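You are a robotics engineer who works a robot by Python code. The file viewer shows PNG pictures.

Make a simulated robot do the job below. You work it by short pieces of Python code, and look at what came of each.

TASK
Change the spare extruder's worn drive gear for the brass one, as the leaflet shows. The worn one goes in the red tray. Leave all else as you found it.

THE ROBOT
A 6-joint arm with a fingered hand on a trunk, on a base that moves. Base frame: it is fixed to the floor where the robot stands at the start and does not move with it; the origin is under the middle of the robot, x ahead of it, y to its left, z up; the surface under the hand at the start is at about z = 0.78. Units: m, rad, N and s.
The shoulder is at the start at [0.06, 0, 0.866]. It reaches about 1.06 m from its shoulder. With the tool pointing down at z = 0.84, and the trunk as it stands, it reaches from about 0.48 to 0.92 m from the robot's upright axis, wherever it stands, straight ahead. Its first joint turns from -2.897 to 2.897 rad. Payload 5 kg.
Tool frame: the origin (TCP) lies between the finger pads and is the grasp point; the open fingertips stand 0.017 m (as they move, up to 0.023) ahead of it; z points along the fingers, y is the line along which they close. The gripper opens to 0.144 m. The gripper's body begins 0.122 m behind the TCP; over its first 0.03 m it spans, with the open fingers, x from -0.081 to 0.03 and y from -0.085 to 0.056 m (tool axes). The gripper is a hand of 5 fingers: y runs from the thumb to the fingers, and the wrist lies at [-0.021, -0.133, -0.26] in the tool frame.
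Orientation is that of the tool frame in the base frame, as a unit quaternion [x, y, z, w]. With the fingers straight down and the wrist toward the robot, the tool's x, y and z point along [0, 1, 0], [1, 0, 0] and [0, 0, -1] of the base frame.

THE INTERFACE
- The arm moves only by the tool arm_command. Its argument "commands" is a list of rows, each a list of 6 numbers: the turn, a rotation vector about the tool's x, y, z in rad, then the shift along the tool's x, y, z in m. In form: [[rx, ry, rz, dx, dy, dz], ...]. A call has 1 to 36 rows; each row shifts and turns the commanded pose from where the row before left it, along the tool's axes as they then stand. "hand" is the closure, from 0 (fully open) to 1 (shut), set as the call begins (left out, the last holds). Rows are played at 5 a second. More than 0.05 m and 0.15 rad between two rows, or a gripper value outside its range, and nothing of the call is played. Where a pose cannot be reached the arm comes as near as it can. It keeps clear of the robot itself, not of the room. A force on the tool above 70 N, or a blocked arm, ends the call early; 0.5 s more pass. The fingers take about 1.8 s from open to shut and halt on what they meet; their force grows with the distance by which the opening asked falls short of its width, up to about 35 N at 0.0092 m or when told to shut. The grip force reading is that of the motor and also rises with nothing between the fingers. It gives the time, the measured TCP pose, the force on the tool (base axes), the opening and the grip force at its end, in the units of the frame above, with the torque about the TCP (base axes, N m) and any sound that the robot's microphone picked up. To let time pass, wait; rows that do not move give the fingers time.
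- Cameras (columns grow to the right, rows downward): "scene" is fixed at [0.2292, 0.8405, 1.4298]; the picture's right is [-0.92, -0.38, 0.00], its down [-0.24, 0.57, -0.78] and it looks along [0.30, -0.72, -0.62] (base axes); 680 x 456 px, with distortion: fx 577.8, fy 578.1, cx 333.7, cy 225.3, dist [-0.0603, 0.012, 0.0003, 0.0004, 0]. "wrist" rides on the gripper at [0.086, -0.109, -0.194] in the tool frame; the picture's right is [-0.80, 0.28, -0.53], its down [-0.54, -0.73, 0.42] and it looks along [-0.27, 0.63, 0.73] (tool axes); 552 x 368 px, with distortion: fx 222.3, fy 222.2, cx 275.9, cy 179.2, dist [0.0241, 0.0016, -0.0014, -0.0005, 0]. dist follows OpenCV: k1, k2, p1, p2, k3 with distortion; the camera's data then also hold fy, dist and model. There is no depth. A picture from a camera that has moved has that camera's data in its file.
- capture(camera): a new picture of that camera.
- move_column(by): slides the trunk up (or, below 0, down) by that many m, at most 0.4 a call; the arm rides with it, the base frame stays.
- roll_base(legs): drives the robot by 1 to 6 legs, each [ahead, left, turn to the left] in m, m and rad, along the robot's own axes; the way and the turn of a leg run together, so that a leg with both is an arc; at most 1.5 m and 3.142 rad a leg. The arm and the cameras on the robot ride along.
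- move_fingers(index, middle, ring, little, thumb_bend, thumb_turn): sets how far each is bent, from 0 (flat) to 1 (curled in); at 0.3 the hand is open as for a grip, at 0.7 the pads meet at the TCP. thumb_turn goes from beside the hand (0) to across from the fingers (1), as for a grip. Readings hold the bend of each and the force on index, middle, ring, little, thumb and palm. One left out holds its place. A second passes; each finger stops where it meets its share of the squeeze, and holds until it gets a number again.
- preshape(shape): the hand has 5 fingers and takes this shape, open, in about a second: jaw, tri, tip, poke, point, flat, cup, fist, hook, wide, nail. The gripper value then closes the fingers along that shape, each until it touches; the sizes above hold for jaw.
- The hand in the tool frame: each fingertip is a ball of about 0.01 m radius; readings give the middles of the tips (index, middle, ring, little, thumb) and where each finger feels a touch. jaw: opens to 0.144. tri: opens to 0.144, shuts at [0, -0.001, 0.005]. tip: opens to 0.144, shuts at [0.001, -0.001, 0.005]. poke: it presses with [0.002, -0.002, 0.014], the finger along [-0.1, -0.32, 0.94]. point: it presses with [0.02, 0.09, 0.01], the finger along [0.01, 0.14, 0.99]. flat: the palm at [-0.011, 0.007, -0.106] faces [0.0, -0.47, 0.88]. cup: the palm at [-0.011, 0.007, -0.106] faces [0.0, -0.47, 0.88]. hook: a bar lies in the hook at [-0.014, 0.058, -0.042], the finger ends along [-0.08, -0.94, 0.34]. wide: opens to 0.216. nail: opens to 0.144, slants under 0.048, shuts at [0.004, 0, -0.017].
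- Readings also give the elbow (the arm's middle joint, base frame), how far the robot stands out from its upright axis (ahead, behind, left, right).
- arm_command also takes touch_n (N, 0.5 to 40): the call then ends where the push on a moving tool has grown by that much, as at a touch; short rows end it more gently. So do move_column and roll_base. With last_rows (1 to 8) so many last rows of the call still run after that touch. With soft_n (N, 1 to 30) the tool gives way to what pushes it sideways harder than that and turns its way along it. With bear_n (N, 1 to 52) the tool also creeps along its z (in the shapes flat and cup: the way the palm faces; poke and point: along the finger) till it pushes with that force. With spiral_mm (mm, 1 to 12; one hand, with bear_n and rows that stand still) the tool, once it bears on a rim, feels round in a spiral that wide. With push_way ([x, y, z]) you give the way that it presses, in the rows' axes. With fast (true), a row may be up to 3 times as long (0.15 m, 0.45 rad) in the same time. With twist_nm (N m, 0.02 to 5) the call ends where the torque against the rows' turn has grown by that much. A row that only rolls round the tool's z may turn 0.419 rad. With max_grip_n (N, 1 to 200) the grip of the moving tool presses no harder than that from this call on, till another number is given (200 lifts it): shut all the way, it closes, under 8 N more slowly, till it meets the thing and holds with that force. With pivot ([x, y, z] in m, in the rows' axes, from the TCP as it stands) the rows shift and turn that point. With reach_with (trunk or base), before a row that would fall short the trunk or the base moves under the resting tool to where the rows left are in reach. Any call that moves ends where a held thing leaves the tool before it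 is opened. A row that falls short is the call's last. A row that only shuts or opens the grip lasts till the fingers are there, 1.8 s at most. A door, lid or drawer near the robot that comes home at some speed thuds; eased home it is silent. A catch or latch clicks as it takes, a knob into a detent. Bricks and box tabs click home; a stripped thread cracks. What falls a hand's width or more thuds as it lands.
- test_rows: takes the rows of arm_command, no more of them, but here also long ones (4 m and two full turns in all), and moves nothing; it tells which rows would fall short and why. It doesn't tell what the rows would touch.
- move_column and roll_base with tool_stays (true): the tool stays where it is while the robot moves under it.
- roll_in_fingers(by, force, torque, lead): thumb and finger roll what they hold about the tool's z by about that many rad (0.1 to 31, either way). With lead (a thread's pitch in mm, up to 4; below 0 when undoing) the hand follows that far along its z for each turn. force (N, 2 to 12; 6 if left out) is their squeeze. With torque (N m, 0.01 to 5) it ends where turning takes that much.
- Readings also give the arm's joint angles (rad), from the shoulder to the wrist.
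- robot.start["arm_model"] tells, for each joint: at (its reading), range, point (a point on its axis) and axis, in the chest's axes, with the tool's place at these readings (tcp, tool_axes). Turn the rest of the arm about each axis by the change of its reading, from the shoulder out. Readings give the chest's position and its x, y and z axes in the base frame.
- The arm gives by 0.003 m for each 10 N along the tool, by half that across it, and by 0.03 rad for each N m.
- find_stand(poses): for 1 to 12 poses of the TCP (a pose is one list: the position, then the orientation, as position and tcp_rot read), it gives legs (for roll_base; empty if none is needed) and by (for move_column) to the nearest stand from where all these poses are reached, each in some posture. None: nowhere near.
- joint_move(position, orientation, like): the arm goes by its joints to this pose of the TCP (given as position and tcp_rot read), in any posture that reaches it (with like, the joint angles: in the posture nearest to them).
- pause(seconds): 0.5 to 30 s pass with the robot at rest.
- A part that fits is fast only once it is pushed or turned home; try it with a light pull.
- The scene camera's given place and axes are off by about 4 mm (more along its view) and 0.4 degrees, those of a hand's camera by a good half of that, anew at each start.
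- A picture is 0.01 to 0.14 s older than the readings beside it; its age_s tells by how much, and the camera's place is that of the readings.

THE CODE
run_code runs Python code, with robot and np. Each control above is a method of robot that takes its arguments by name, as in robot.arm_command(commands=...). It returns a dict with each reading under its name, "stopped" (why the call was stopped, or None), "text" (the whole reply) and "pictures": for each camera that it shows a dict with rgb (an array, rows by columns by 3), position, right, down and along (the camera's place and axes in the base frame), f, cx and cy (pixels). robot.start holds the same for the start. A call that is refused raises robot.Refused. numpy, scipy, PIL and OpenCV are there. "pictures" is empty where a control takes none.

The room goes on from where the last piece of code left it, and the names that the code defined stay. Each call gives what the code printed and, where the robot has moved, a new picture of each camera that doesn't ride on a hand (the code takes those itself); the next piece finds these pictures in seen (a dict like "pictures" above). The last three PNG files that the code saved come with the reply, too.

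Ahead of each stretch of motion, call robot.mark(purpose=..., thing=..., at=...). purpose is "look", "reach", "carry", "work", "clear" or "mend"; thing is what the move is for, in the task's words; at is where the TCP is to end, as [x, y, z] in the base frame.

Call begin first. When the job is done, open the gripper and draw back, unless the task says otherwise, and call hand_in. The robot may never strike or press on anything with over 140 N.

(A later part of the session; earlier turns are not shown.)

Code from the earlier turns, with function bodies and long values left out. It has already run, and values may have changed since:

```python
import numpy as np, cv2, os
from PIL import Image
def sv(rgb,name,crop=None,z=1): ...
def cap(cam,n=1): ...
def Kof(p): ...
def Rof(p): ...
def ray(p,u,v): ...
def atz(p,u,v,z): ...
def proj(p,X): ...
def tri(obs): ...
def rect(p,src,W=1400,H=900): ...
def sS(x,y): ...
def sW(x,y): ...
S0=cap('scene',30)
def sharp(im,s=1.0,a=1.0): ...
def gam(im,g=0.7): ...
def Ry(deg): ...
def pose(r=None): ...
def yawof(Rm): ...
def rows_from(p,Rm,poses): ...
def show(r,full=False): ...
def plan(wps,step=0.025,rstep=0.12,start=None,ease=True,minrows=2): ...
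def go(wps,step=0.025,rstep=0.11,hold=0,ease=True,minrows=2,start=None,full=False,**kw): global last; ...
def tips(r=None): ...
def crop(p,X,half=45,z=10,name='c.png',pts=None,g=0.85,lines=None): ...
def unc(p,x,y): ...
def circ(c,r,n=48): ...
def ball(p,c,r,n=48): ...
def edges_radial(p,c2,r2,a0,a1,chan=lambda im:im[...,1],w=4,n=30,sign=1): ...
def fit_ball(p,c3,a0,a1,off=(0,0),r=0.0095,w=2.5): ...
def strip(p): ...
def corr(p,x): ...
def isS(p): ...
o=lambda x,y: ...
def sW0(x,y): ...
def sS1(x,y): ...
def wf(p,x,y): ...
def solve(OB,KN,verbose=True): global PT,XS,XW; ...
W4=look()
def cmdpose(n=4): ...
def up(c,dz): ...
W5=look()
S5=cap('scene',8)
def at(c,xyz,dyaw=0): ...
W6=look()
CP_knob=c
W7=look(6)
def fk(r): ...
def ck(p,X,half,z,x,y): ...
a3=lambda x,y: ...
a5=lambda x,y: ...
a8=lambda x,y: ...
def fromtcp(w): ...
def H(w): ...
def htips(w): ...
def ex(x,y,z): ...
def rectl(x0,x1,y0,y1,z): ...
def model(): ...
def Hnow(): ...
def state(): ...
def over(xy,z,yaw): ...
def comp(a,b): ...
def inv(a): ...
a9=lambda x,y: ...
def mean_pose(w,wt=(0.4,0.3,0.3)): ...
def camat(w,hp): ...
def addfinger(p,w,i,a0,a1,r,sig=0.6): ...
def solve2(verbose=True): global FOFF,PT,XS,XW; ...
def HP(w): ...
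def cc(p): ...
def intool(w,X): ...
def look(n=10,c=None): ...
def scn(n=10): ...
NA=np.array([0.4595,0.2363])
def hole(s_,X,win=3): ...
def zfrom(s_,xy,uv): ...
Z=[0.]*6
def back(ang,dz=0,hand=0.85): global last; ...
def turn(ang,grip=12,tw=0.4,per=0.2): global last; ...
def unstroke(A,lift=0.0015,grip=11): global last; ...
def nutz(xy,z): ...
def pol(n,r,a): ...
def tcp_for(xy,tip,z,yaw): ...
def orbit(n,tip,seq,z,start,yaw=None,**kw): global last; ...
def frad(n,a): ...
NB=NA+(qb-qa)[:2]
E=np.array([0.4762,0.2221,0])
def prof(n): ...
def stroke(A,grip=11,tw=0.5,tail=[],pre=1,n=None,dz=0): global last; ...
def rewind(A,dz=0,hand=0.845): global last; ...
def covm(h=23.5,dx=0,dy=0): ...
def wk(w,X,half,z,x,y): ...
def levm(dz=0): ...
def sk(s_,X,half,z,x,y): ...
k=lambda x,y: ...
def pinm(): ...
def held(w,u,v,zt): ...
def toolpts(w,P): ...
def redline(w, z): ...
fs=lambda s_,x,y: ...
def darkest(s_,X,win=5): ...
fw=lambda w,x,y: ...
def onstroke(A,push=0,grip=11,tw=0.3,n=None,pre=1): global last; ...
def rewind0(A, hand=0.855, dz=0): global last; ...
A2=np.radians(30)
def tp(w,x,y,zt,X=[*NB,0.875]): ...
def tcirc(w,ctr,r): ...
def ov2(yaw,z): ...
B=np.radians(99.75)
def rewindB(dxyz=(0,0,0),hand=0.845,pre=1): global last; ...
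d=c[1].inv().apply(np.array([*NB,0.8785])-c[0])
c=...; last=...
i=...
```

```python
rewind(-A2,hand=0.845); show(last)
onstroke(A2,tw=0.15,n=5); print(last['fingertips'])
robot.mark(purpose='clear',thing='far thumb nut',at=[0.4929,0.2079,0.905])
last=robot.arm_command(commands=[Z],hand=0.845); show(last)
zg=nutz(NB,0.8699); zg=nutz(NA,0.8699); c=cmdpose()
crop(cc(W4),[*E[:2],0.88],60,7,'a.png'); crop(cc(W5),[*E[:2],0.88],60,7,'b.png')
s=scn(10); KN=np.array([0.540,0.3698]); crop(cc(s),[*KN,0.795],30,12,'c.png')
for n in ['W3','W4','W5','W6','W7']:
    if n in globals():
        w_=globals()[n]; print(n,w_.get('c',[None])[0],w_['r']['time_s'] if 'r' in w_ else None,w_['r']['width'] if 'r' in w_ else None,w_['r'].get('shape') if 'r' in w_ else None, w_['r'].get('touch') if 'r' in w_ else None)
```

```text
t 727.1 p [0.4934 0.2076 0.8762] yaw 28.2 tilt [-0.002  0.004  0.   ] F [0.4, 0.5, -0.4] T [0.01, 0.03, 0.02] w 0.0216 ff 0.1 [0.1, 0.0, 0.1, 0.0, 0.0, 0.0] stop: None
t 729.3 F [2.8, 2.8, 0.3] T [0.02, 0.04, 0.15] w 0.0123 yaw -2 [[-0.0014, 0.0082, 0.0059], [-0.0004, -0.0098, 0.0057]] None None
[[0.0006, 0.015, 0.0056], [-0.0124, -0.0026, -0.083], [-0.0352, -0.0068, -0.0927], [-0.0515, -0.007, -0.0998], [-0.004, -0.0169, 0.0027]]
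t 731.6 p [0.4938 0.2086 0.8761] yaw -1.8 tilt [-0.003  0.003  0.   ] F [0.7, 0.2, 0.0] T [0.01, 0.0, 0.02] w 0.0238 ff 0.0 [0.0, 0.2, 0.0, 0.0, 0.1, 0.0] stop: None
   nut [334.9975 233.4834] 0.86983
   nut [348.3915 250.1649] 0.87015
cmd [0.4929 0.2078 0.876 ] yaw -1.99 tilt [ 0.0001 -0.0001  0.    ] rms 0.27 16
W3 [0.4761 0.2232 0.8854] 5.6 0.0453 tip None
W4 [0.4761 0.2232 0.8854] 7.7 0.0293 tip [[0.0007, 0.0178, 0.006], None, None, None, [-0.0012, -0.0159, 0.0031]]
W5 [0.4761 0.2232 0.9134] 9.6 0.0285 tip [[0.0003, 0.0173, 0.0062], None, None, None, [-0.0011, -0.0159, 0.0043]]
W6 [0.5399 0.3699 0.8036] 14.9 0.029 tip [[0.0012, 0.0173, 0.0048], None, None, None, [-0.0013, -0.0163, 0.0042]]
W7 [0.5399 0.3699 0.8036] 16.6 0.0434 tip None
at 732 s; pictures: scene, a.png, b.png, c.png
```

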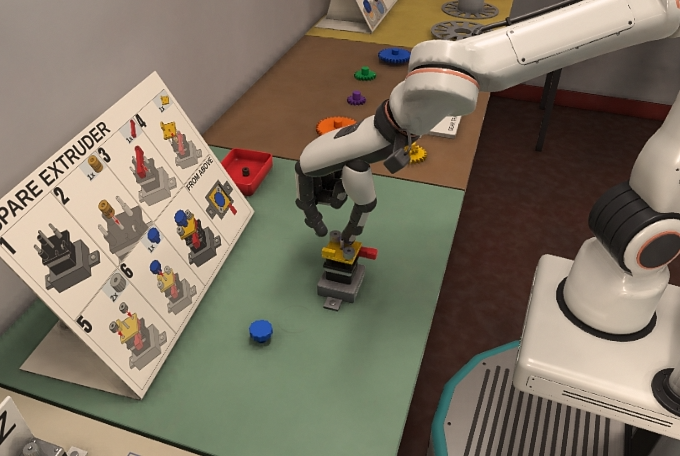

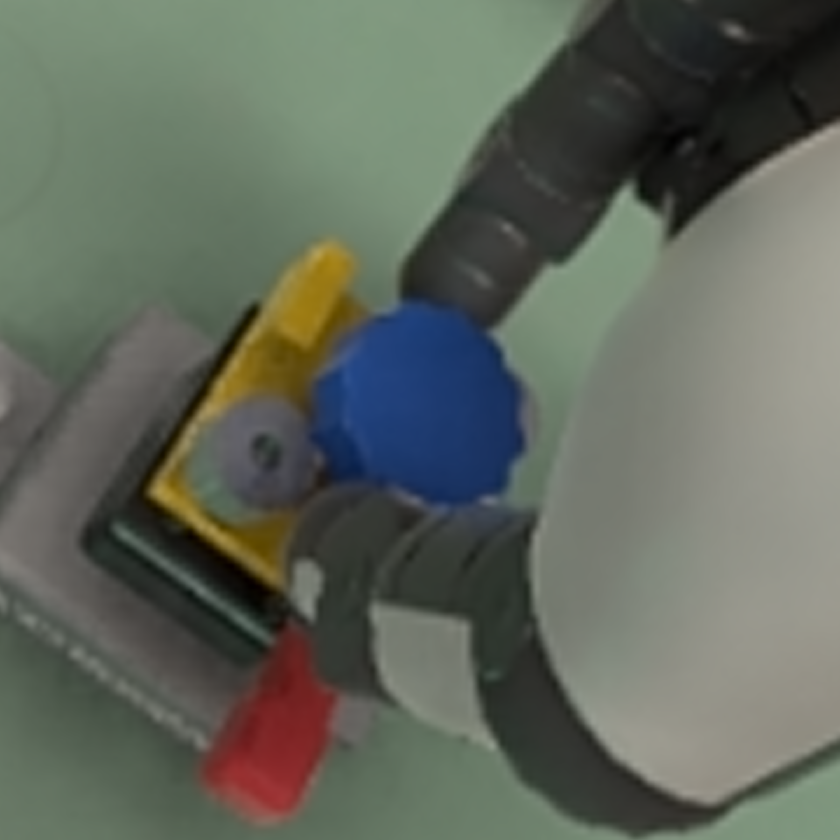

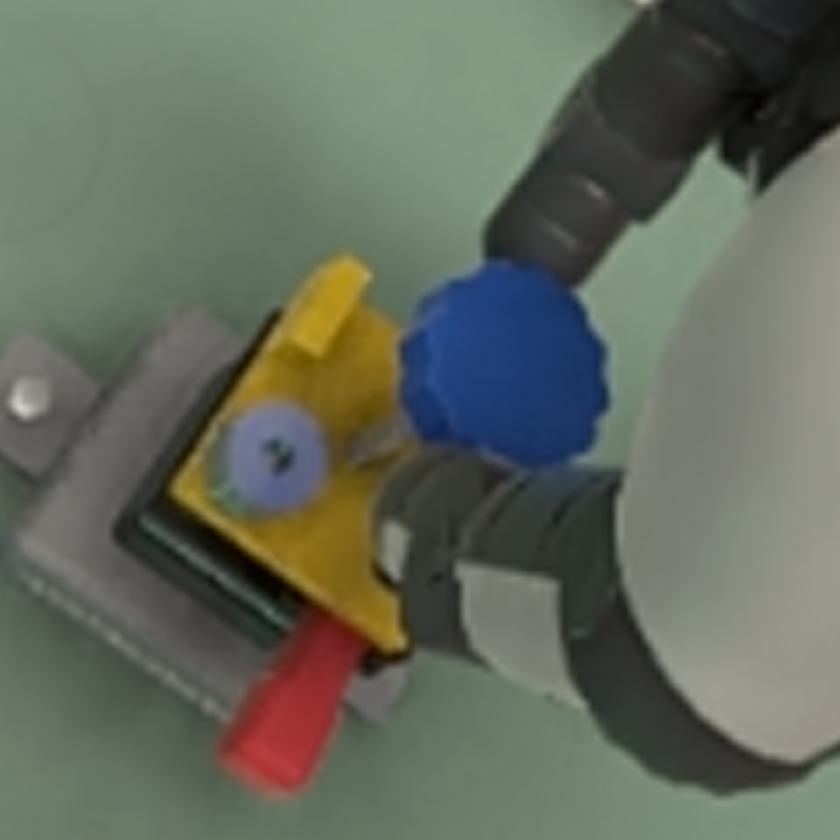

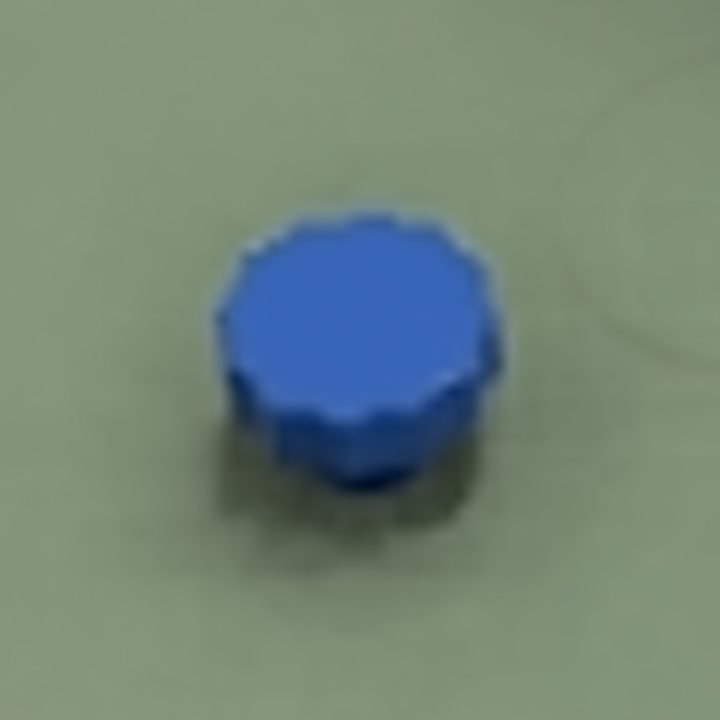

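```python
go([([0.4929,0.2078,0.900],-2)],start=c,step=0.012,ease=False)
c=cmdpose()
robot.mark(purpose='reach',thing='blue knob',at=[0.5399,0.3699,0.8036])
go([([0.497,0.225,0.910],0),([0.525,0.32,0.89],9),([0.539,0.367,0.855],CP_knob[1]),([0.5399,0.3699,0.830],CP_knob[1])],start=c,step=0.022,hand=0.68)
c=cmdpose()
w=look(6,c); WK0=w
crop(cc(w),[*KN,0.80],60,7,'a.png',lines=[circ([*KN,0.8025],0.0165)])
crop(cc(W7),[*KN,0.80],60,7,'b.png',lines=[circ([*KN,0.8025],0.0165)])
s=scn(10); crop(cc(s),[*KN,0.80],40,10,'c.png',lines=[circ([*KN,0.8025],0.0165)])
```

```text
t 732.7 p [0.4922 0.2084 0.8997] yaw -1.8 tilt [0.    0.003 0.   ] F [-0.6, -0.3, -0.5] T [-0.05, 0.0, -0.04] w 0.0238 ff 0.0 [0.1, 0.0, 0.1, 0.1, 0.0, 0.0] stop: None
cmd [0.4929 0.2078 0.9   ] yaw -1.99 tilt [ 0.0001 -0.      0.    ] rms 0.27 16
t 735.5 p [0.5391 0.3708 0.8292] yaw 11.8 tilt [-0.004  0.001  0.   ] F [-0.6, -0.5, -0.5] T [-0.04, -0.04, 0.01] w 0.047 ff 0.1 [0.0, 0.0, 0.0, 0.0, 0.0, 0.1] stop: None
cmd [0.5401 0.3699 0.83  ] yaw 11.87 tilt [-0.0017 -0.0028 -0.    ] rms 0.28 16
hand [0.5397 0.3708 0.8297] yaw 11.8
at 735 s; pictures: scene, a.png, b.png, c.png
```

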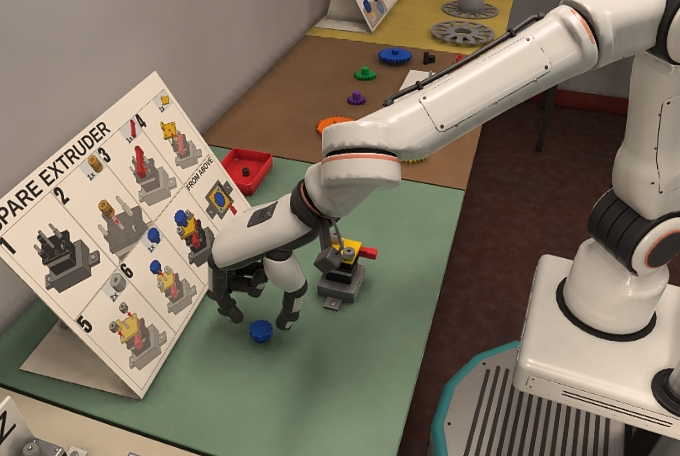

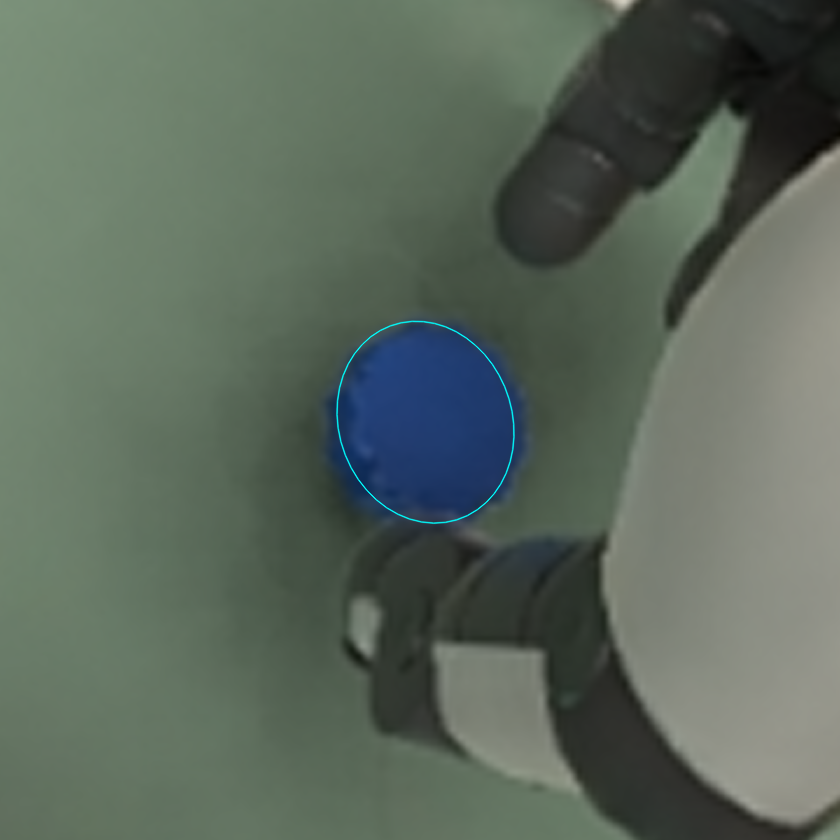

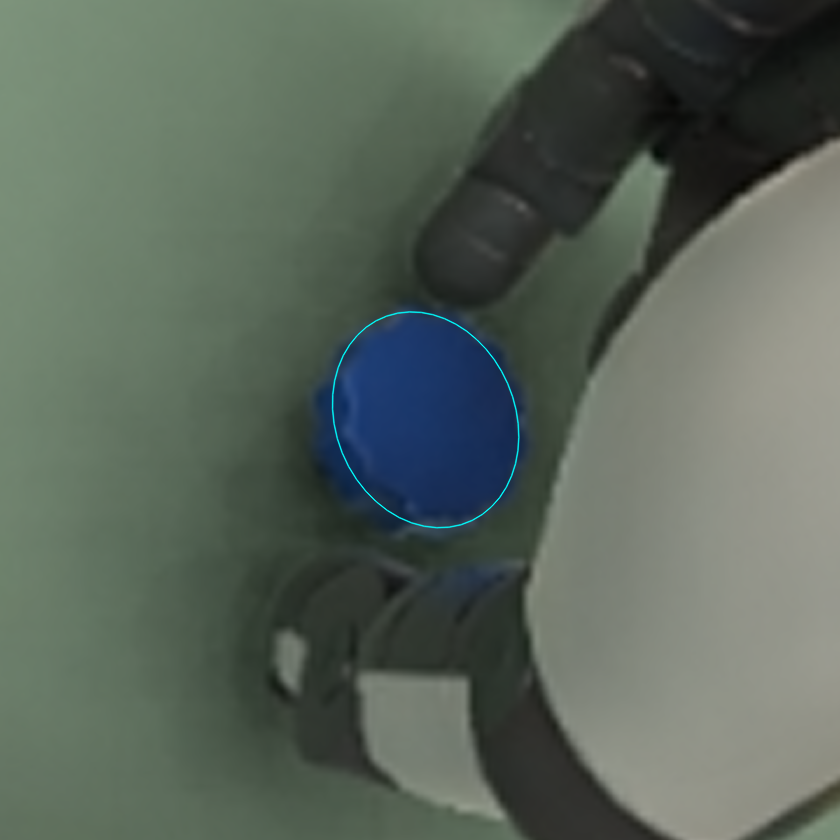

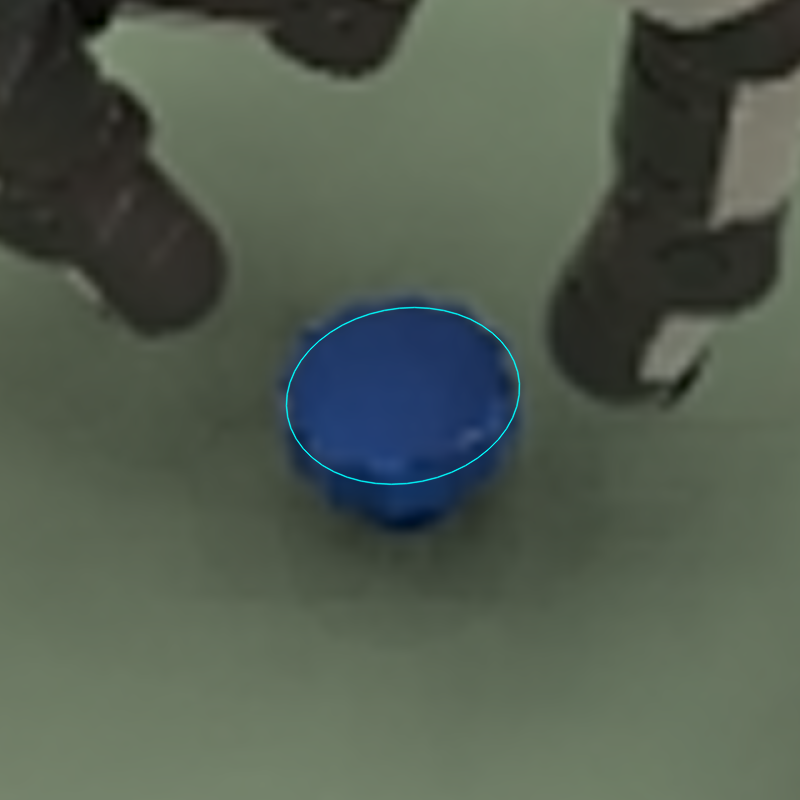

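```python
go([([0.5399,0.3697,0.8040],CP_knob[1])],start=c,step=0.008,touch_n=4)
last=robot.arm_command(commands=[Z,Z],hand=1.0,max_grip_n=14); show(last); print(last['touch'],last['fingertips'])
c=cmdpose()
w=look(6,c); WK1=w
crop(cc(w),[*KN,0.80],40,10,'a.png',lines=[circ([*KN,0.8045],0.017)])
crop(cc(W6),[*KN,0.80],40,10,'b.png',lines=[circ([*KN,0.8045],0.017)])
```

```text
t 737.0 p [0.5387 0.3711 0.8041] yaw 11.7 tilt [-0.004 -0.002 -0.   ] F [0.7, 0.1, -0.5] T [0.01, 0.02, 0.0] w 0.047 ff 0.2 [0.0, 0.0, 0.0, 0.0, 0.1, 0.0] stop: None
t 738.7 p [0.5386 0.3711 0.8043] yaw 11.7 tilt [-0.004 -0.002 -0.   ] F [-0.3, 0.9, -0.8] T [-0.01, -0.01, -0.01] w 0.0299 ff 14.0 [11.8, 0.0, 0.0, 0.0, 11.8, 0.1] stop: None
[[0.0008, 0.0158, 0.005], None, None, None, [0.0, -0.017, 0.0041]] [[0.0012, 0.0232, 0.005], [-0.0124, -0.0051, -0.0773], [-0.0349, -0.009, -0.0868], [-0.0513, -0.0096, -0.0957], [-0.0001, -0.0262, 0.0045]]
cmd [0.5399 0.3697 0.8039] yaw 11.85 tilt [-0.0015 -0.0029 -0.    ] rms 0.29 16
hand [0.5395 0.3702 0.8039] yaw 11.8
at 739 s; pictures: scene, a.png, b.png
```

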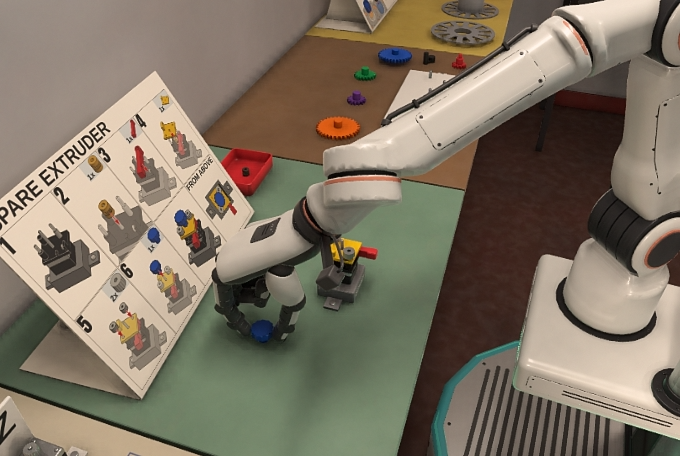

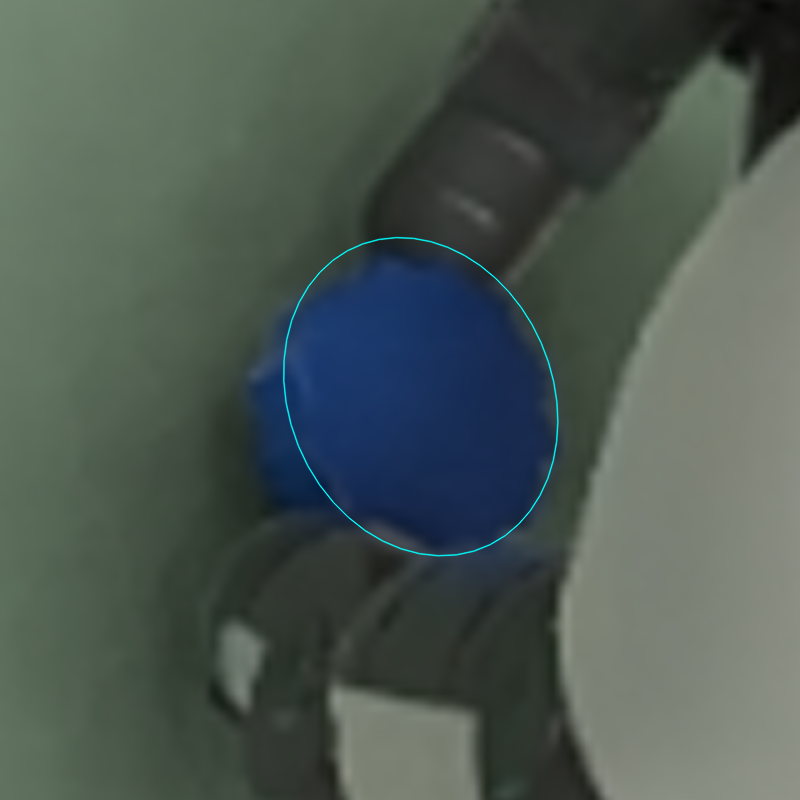

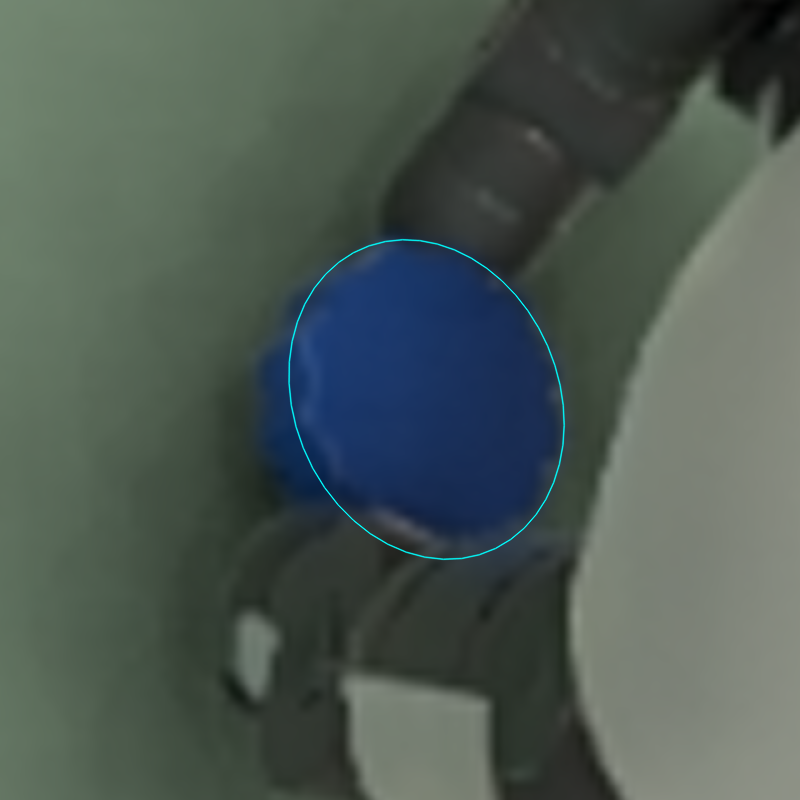

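```python
robot.mark(purpose='carry',thing='blue knob',at=[0.4761,0.2232,0.8854])
Qk=c[1]
go([([0.5399,0.3697,0.835],Qk),([0.530,0.345,0.895],Qk),([0.492,0.26,0.925],Qk),([0.4775,0.2255,0.9195],Qk),([0.4769,0.2233,0.9134],Qk)],start=c,step=0.02)
c=cmdpose()
w=look(8,c); WK2=w; s=scn(10); SK2=s
E2=E[:2]
crop(cc(w),[*E2,0.89],45,10,'a.png',pts=[[*E2,0.8578],[*NA,0.8699]]); crop(cc(W5),[*E2,0.89],45,10,'b.png',pts=[[*E2,0.8578],[*NA,0.8699]])
a=crop(cc(s),[*E2,0.89],32,10,None,lines=[circ([*E2,0.9139],0.017),circ([*E2,0.8748],0.0025)]); b=crop(cc(S5),[*E2,0.89],32,10,None,lines=[circ([*E2,0.9139],0.017),circ([*E2,0.8748],0.0025)])
Image.fromarray(np.hstack([a,b])).save('c.png')
```

```text
t 742.1 p [0.477  0.223  0.9148] yaw 11.8 tilt [-0.001 -0.002 -0.   ] F [0.5, -0.6, 0.5] T [0.02, 0.0, 0.01] w 0.0291 ff 14.2 [12.4, 0.0, 0.0, 0.1, 12.5, 0.0] stop: None
cmd [0.4768 0.2233 0.9134] yaw 11.86 tilt [-0.0017 -0.0028 -0.    ] rms 0.28 16
hand [0.4768 0.2234 0.9141] yaw 11.8
at 742 s; pictures: scene, a.png, b.png, c.png
```

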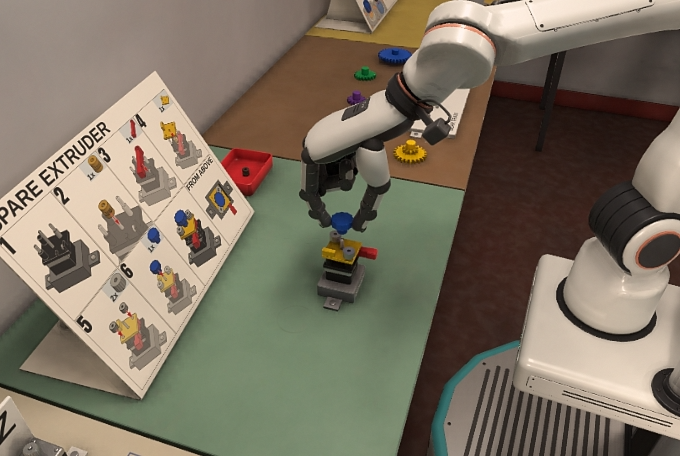

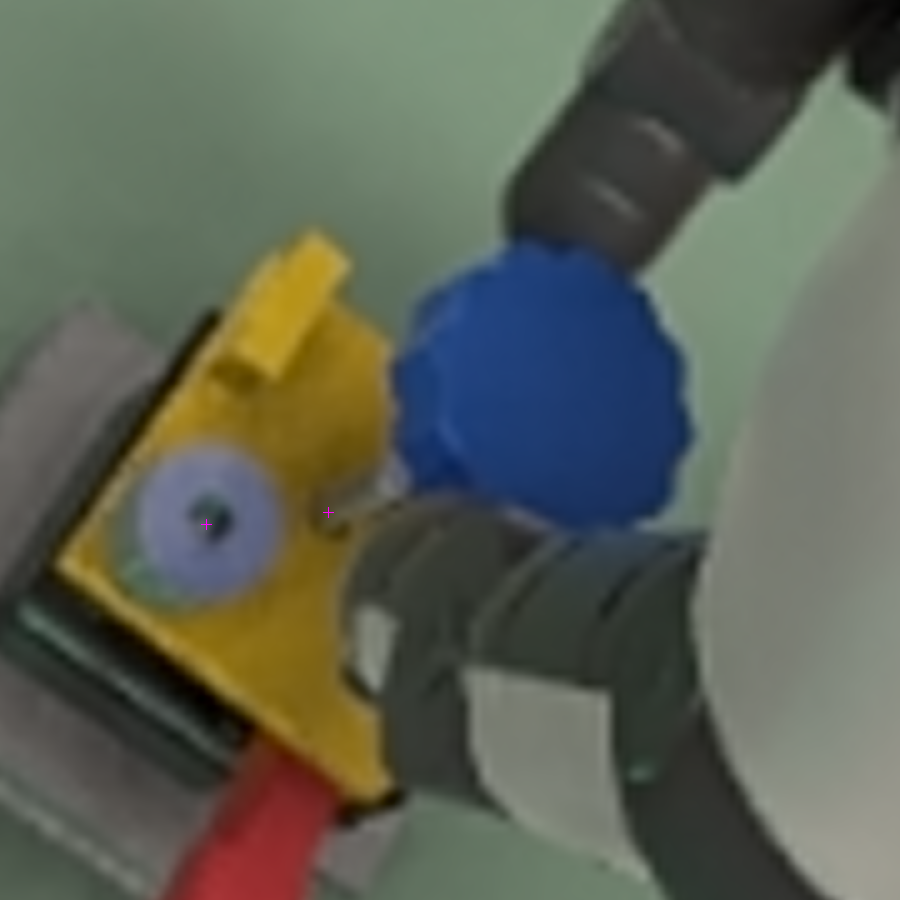

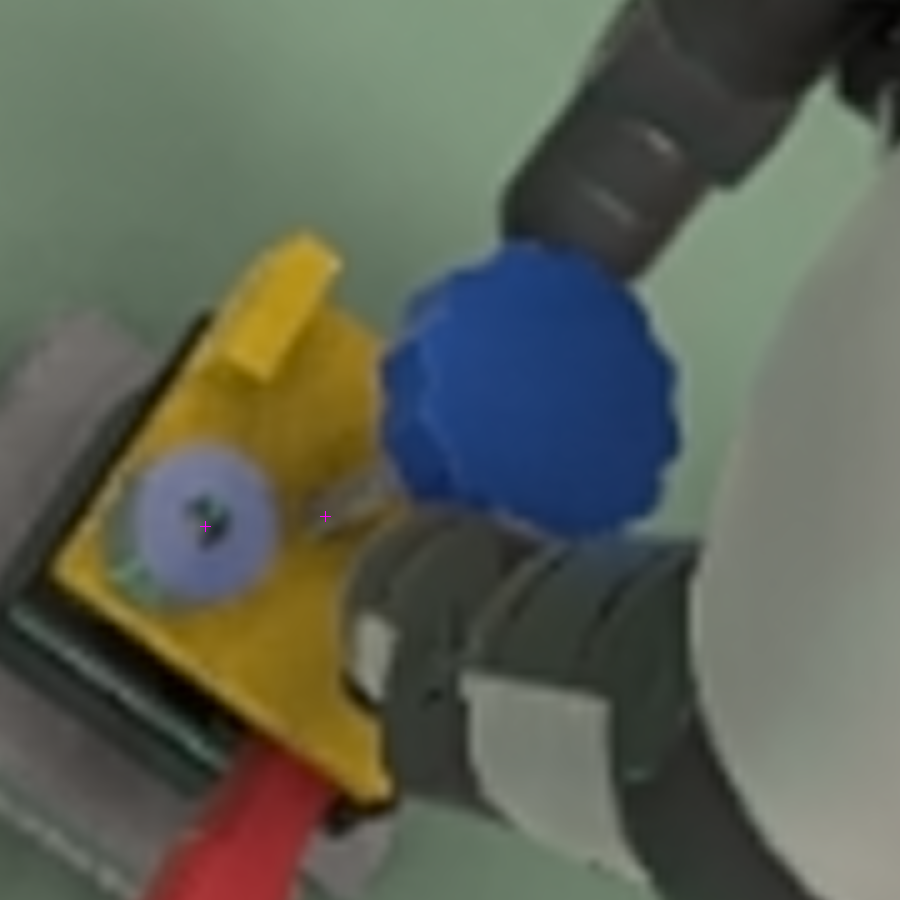

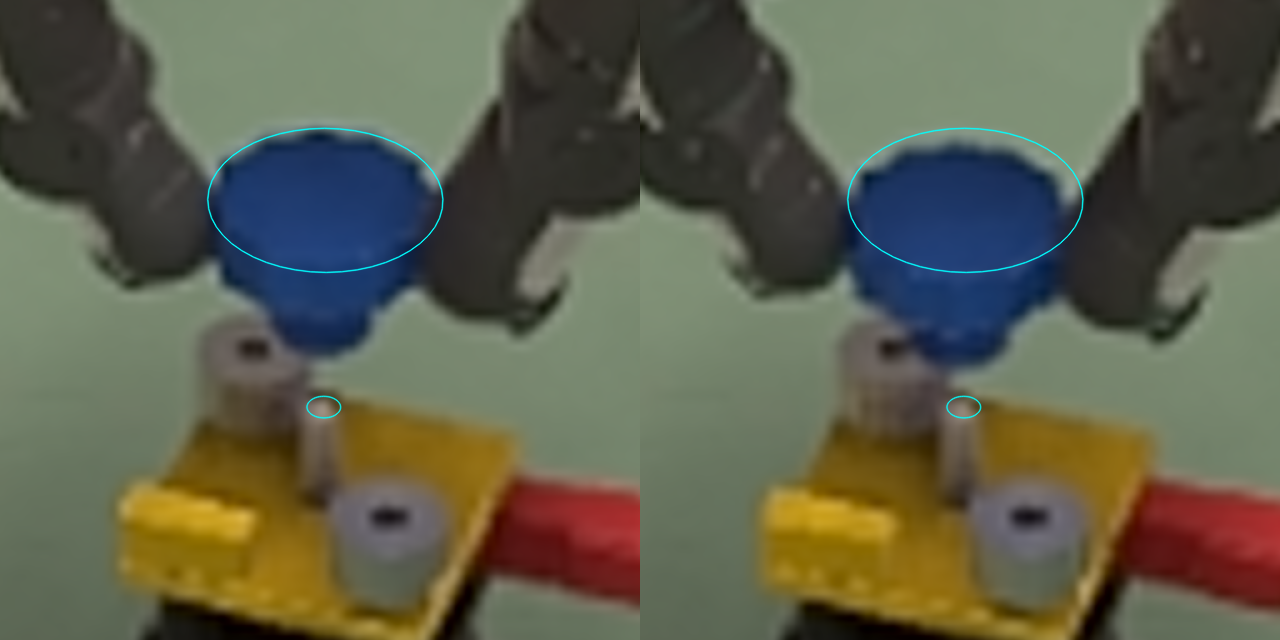

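```python
go([([0.4768,0.2231,0.9000],Qk)],start=c,step=0.005)
c=cmdpose()
w=look(8,c); WK3=w; s=scn(10); SK3=s
hz=HP(w)[0][2]
crop(cc(w),[*E2,0.885],36,12,'a.png',pts=[[*E2,0.8578],[*NA,0.8699]],lines=[circ([*E2,hz+0.0003],0.0165),circ([*E2,hz-0.0097],0.0165)])
crop(cc(W4),[*E2,0.875],36,12,'b.png',pts=[[*E2,0.8578],[*NA,0.8699]],lines=[circ([*E2,0.8850],0.0165),circ([*E2,0.8750],0.0165)])
a=crop(cc(s),[*E2,0.88],26,12,None,lines=[circ([*E2,hz+0.0003],0.0165),circ([*E2,hz-0.0236],0.007)]); b=crop(cc(S0),[*E2,0.88],26,12,None,lines=[circ([*E2,0.885],0.0165),circ([*E2,0.8611],0.007)])
Image.fromarray(np.hstack([a,b])).save('c.png')
```

```text
t 743.4 p [0.4762 0.2234 0.9006] yaw 11.8 tilt [-0.003 -0.     0.   ] F [-0.3, 0.4, -0.1] T [-0.03, 0.01, -0.02] w 0.0291 ff 14.2 [12.6, 0.1, 0.0, 0.0, 12.6, 0.1] stop: None
cmd [0.4768 0.2233 0.8999] yaw 11.85 tilt [-0.0016 -0.0028 -0.    ] rms 0.28 16
hand [0.4766 0.2236 0.9004] yaw 11.8
at 743 s; pictures: scene, a.png, b.png, c.png
```

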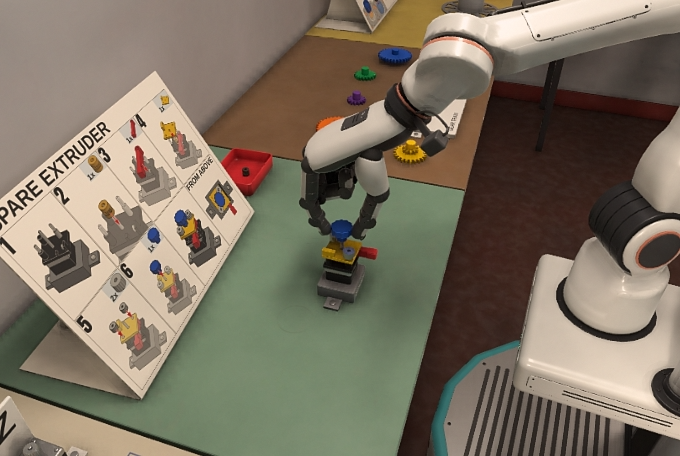

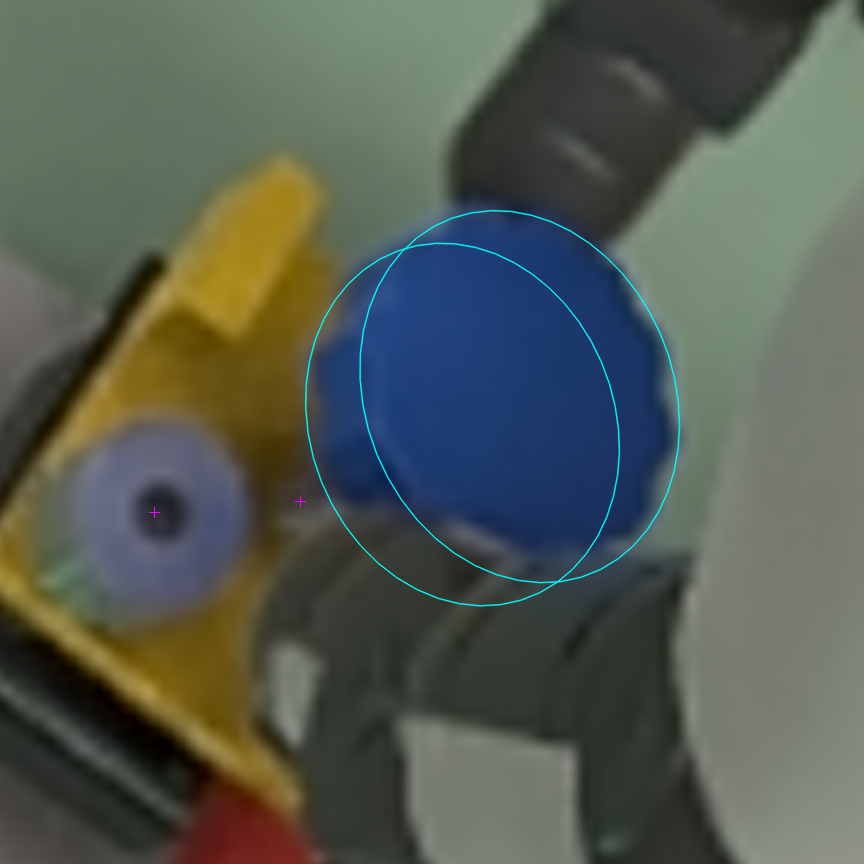

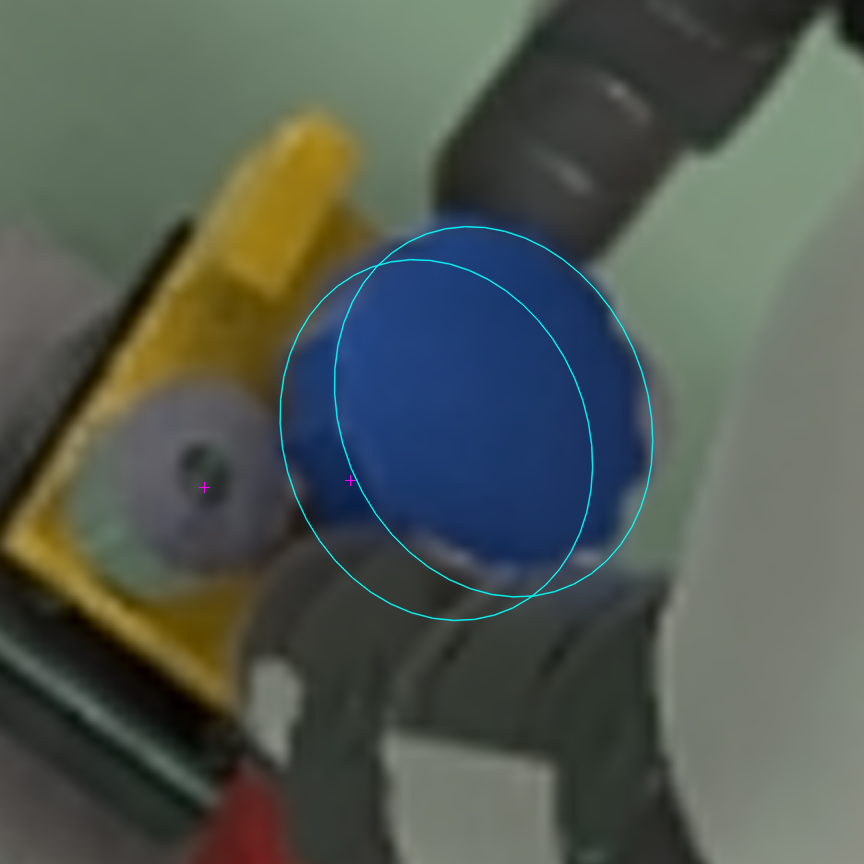

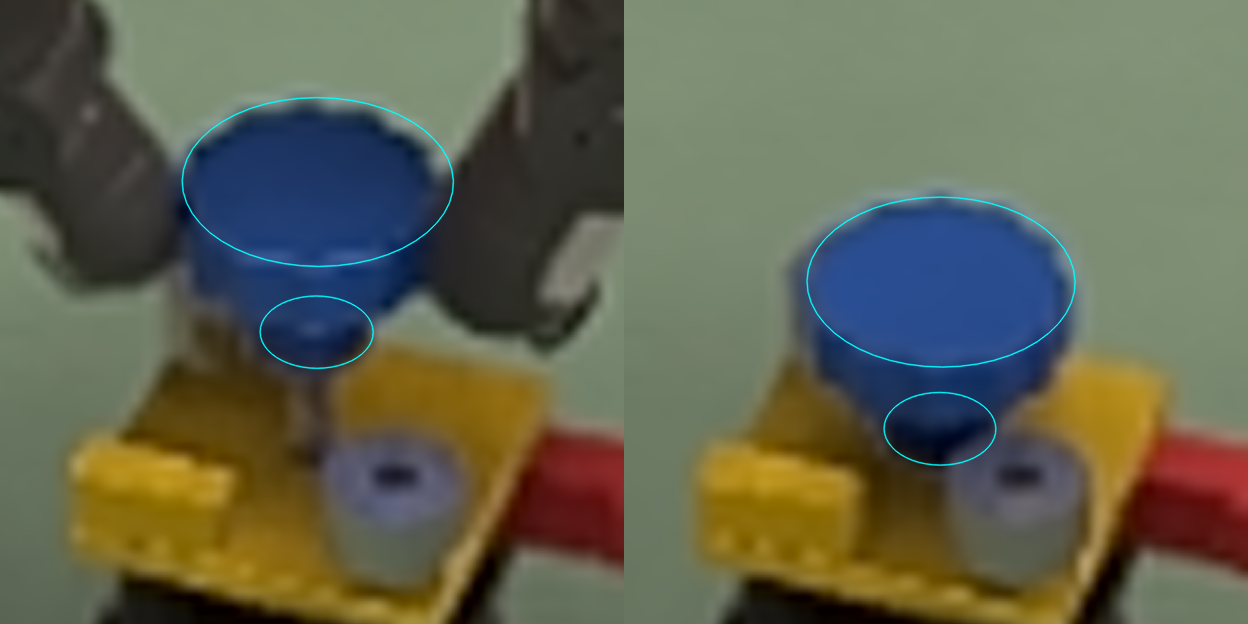

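```python
go([([0.4767,0.2228,0.8975],Qk),([0.4767,0.2228,0.8845],Qk)],start=c,step=0.0015,ease=False,touch_n=4)
print(last.get('heard'),last['touch'])
c=cmdpose()
s=scn(10); SK4=s
hz=pose()[0][2]
a=crop(cc(s),[*E2,0.88],26,12,None,lines=[circ([*E2,0.885],0.0165)]); b=crop(cc(S0),[*E2,0.88],26,12,None,lines=[circ([*E2,0.885],0.0165),circ([*E2,0.8611],0.007)])
Image.fromarray(np.hstack([a,b])).save('c.png')
```

```text
t 745.8 p [0.476  0.2236 0.8859] yaw 11.7 tilt [-0.002  0.001  0.   ] F [-0.6, -0.1, 2.3] T [0.02, 0.0, -0.02] w 0.0286 ff 13.7 [12.6, 0.0, 0.1, 0.0, 13.0, 0.0] stop: None
None [[0.0028, 0.0166, 0.0057], None, None, None, [0.0009, -0.0173, 0.0035]]
cmd [0.4767 0.2229 0.8846] yaw 11.86 tilt [-0.0018 -0.0032 -0.    ] rms 0.24 16
at 746 s; pictures: scene, c.png
```

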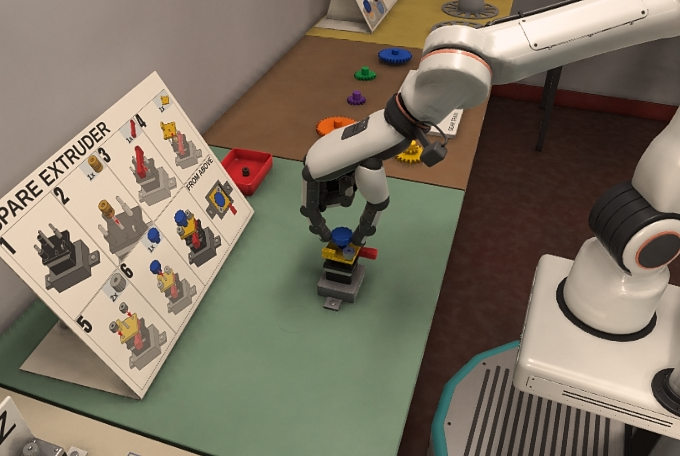

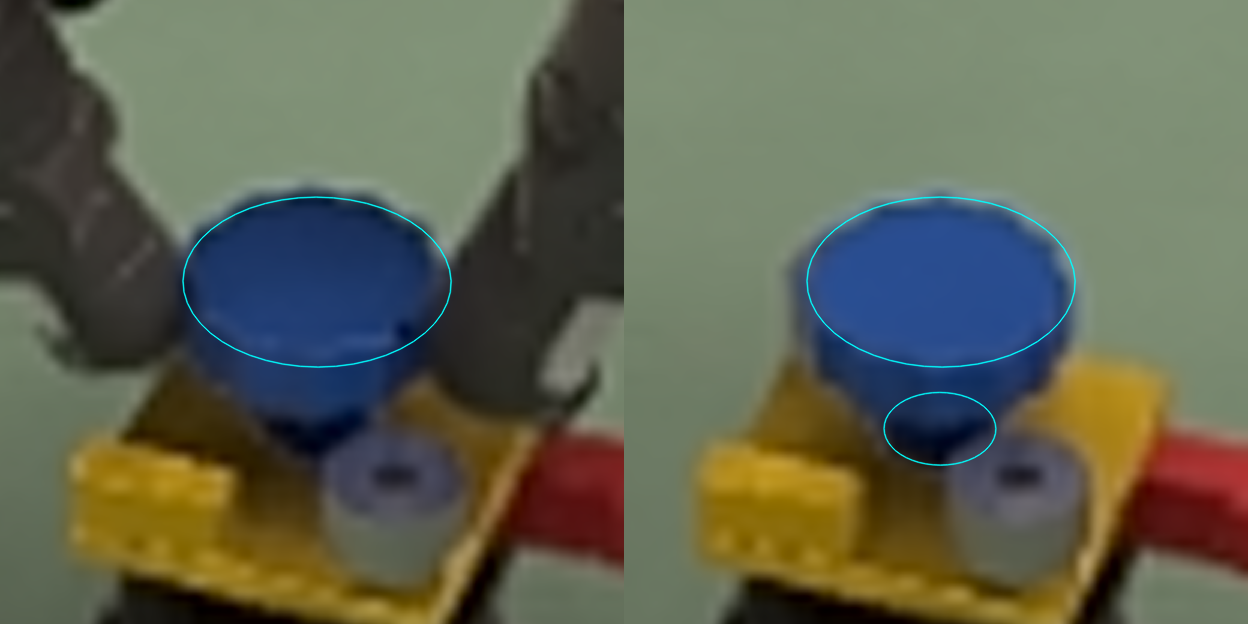

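```python
robot.mark(purpose='work',thing='blue knob',at=[0.4767,0.2229,0.883])
last=robot.arm_command(commands=[[0,0,0,0,0,0.001]]*6,touch_n=13,max_grip_n=18); show(last); print(last['text'])
c=cmdpose()
s=scn(10); SK5=s
a=crop(cc(s),[*E2,0.88],26,12,None,lines=[circ([*E2,0.885],0.0165)])
Image.fromarray(np.hstack([a,b])).save('c.png')
```

```text
t 747.1 p [0.4763 0.2234 0.8838] yaw 11.9 tilt [ 0.001 -0.006 -0.   ] F [-1.6, 0.3, 9.8] T [0.01, 0.0, -0.01] w 0.029 ff 17.8 [17.7, 0.1, 0.0, 0.1, 18.3, 0.0] stop: None
time_s: 747.1
position: [0.4763, 0.2234, 0.8838]
tcp_rot: [0.63, 0.776, 0.002, 0.002]
contact_force: [-1.6, 0.3, 9.8]
torque: [0.01, 0.0, -0.01]
width: 0.029
finger_force: 17.8
shape: tip
bend: [0.62, 1.0, 1.0, 1.0, 0.62, 1.0]
finger forces: [17.7, 0.1, 0.0, 0.1, 18.3, 0.0]
fingertips: [[-0.0001, 0.0234, 0.0049], [-0.0113, -0.0031, -0.0834], [-0.0357, -0.0058, -0.0928], [-0.0521, -0.0076, -0.1003], [0.0007, -0.0253, 0.003]]
touch: [[0.0003, 0.0159, 0.0048], -, -, -, [0.0006, -0.0164, 0.0044]]
joint angles: [-0.543, -0.302, 0.0, 2.143, -0.529, 0.819, 0.302]
elbow: [0.0034, -0.0323, 1.2129]
joints allow a turn about the tool's z of: [3.665, -2.269]
trunk travel left (down, up): [-0.275, 0.315]
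robot x, y, heading: [-0.0011, 0.0001, 0.002]
stands out: [0.541, 0.319, 0.319, 0.319]
chest position: [-0.0012, 0.0008, 0.8647]
chest axes: [[1.0, 0.0, 0.0002], [0.0, 1.0, -0.0007], [-0.0002, 0.0007, 1.0]]
heard: snap
cmd [0.4767 0.2229 0.8786] yaw 11.86 tilt [-0.0018 -0.0032 -0.    ] rms 0.24 16
at 747 s; pictures: scene, c.png
```

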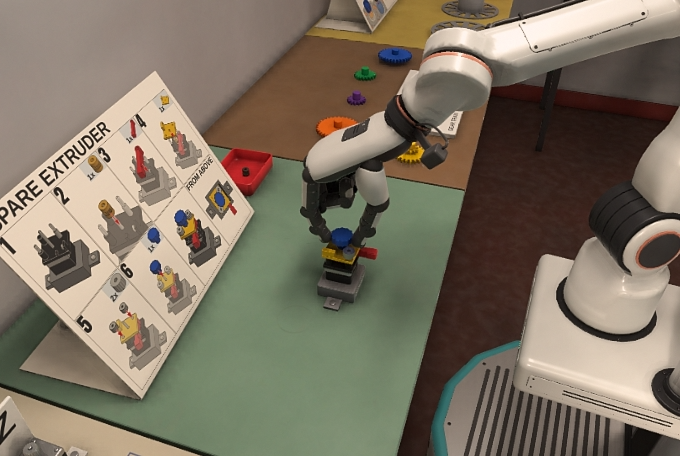

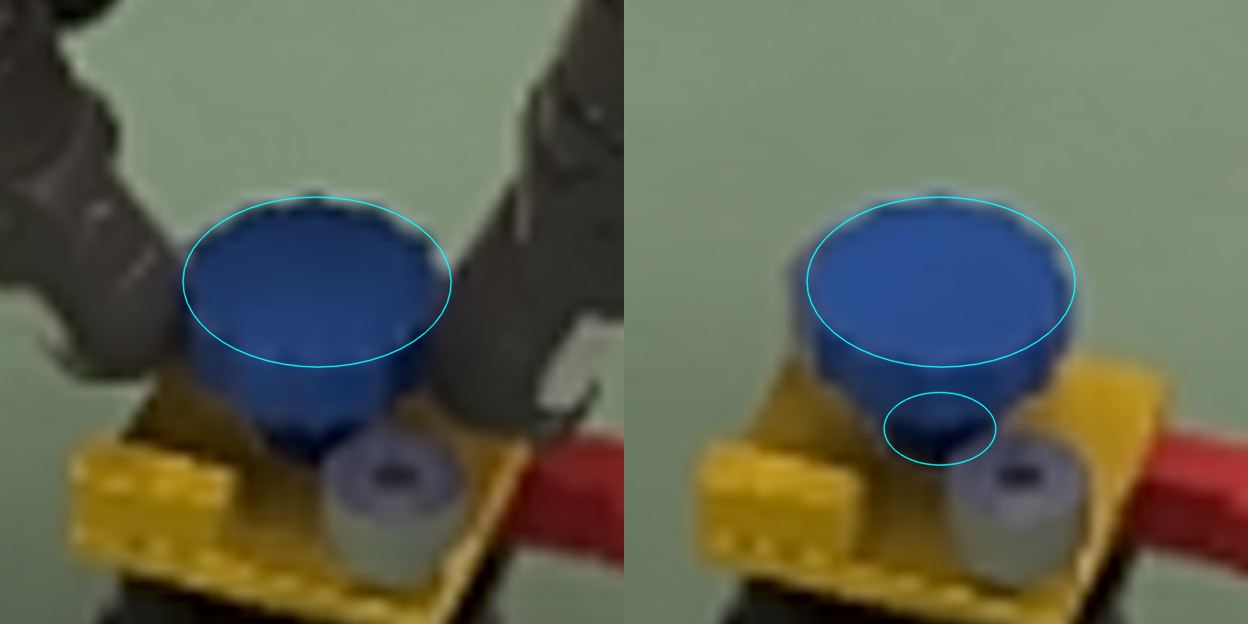

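```python
last=robot.arm_command(commands=[[0,0,0,0,0,-0.003],[0,0,0,0,0,-0.003],[0,0,0,0,0,-0.0012],Z,Z,Z]); show(last); print(last.get('mean force'),last.get('heard'))
c=cmdpose()
s=scn(10); SK6=s
a=crop(cc(s),[*E2,0.88],26,12,None,lines=[circ([*E2,0.885],0.0165)])
Image.fromarray(np.hstack([a,b])).save('c.png')
```

```text
t 748.4 p [0.4772 0.2234 0.8855] yaw 11.8 tilt [-0.006 -0.001  0.   ] F [1.3, 2.5, -2.4] T [0.02, 0.01, -0.01] w 0.0289 ff 18.0 [16.9, 0.1, 0.0, 0.1, 15.8, 0.1] stop: None
[0.95, 1.89, -2.54] None
cmd [0.4767 0.223  0.8857] yaw 11.86 tilt [-0.0016 -0.0033 -0.    ] rms 0.25 16
at 748 s; pictures: scene, c.png
```

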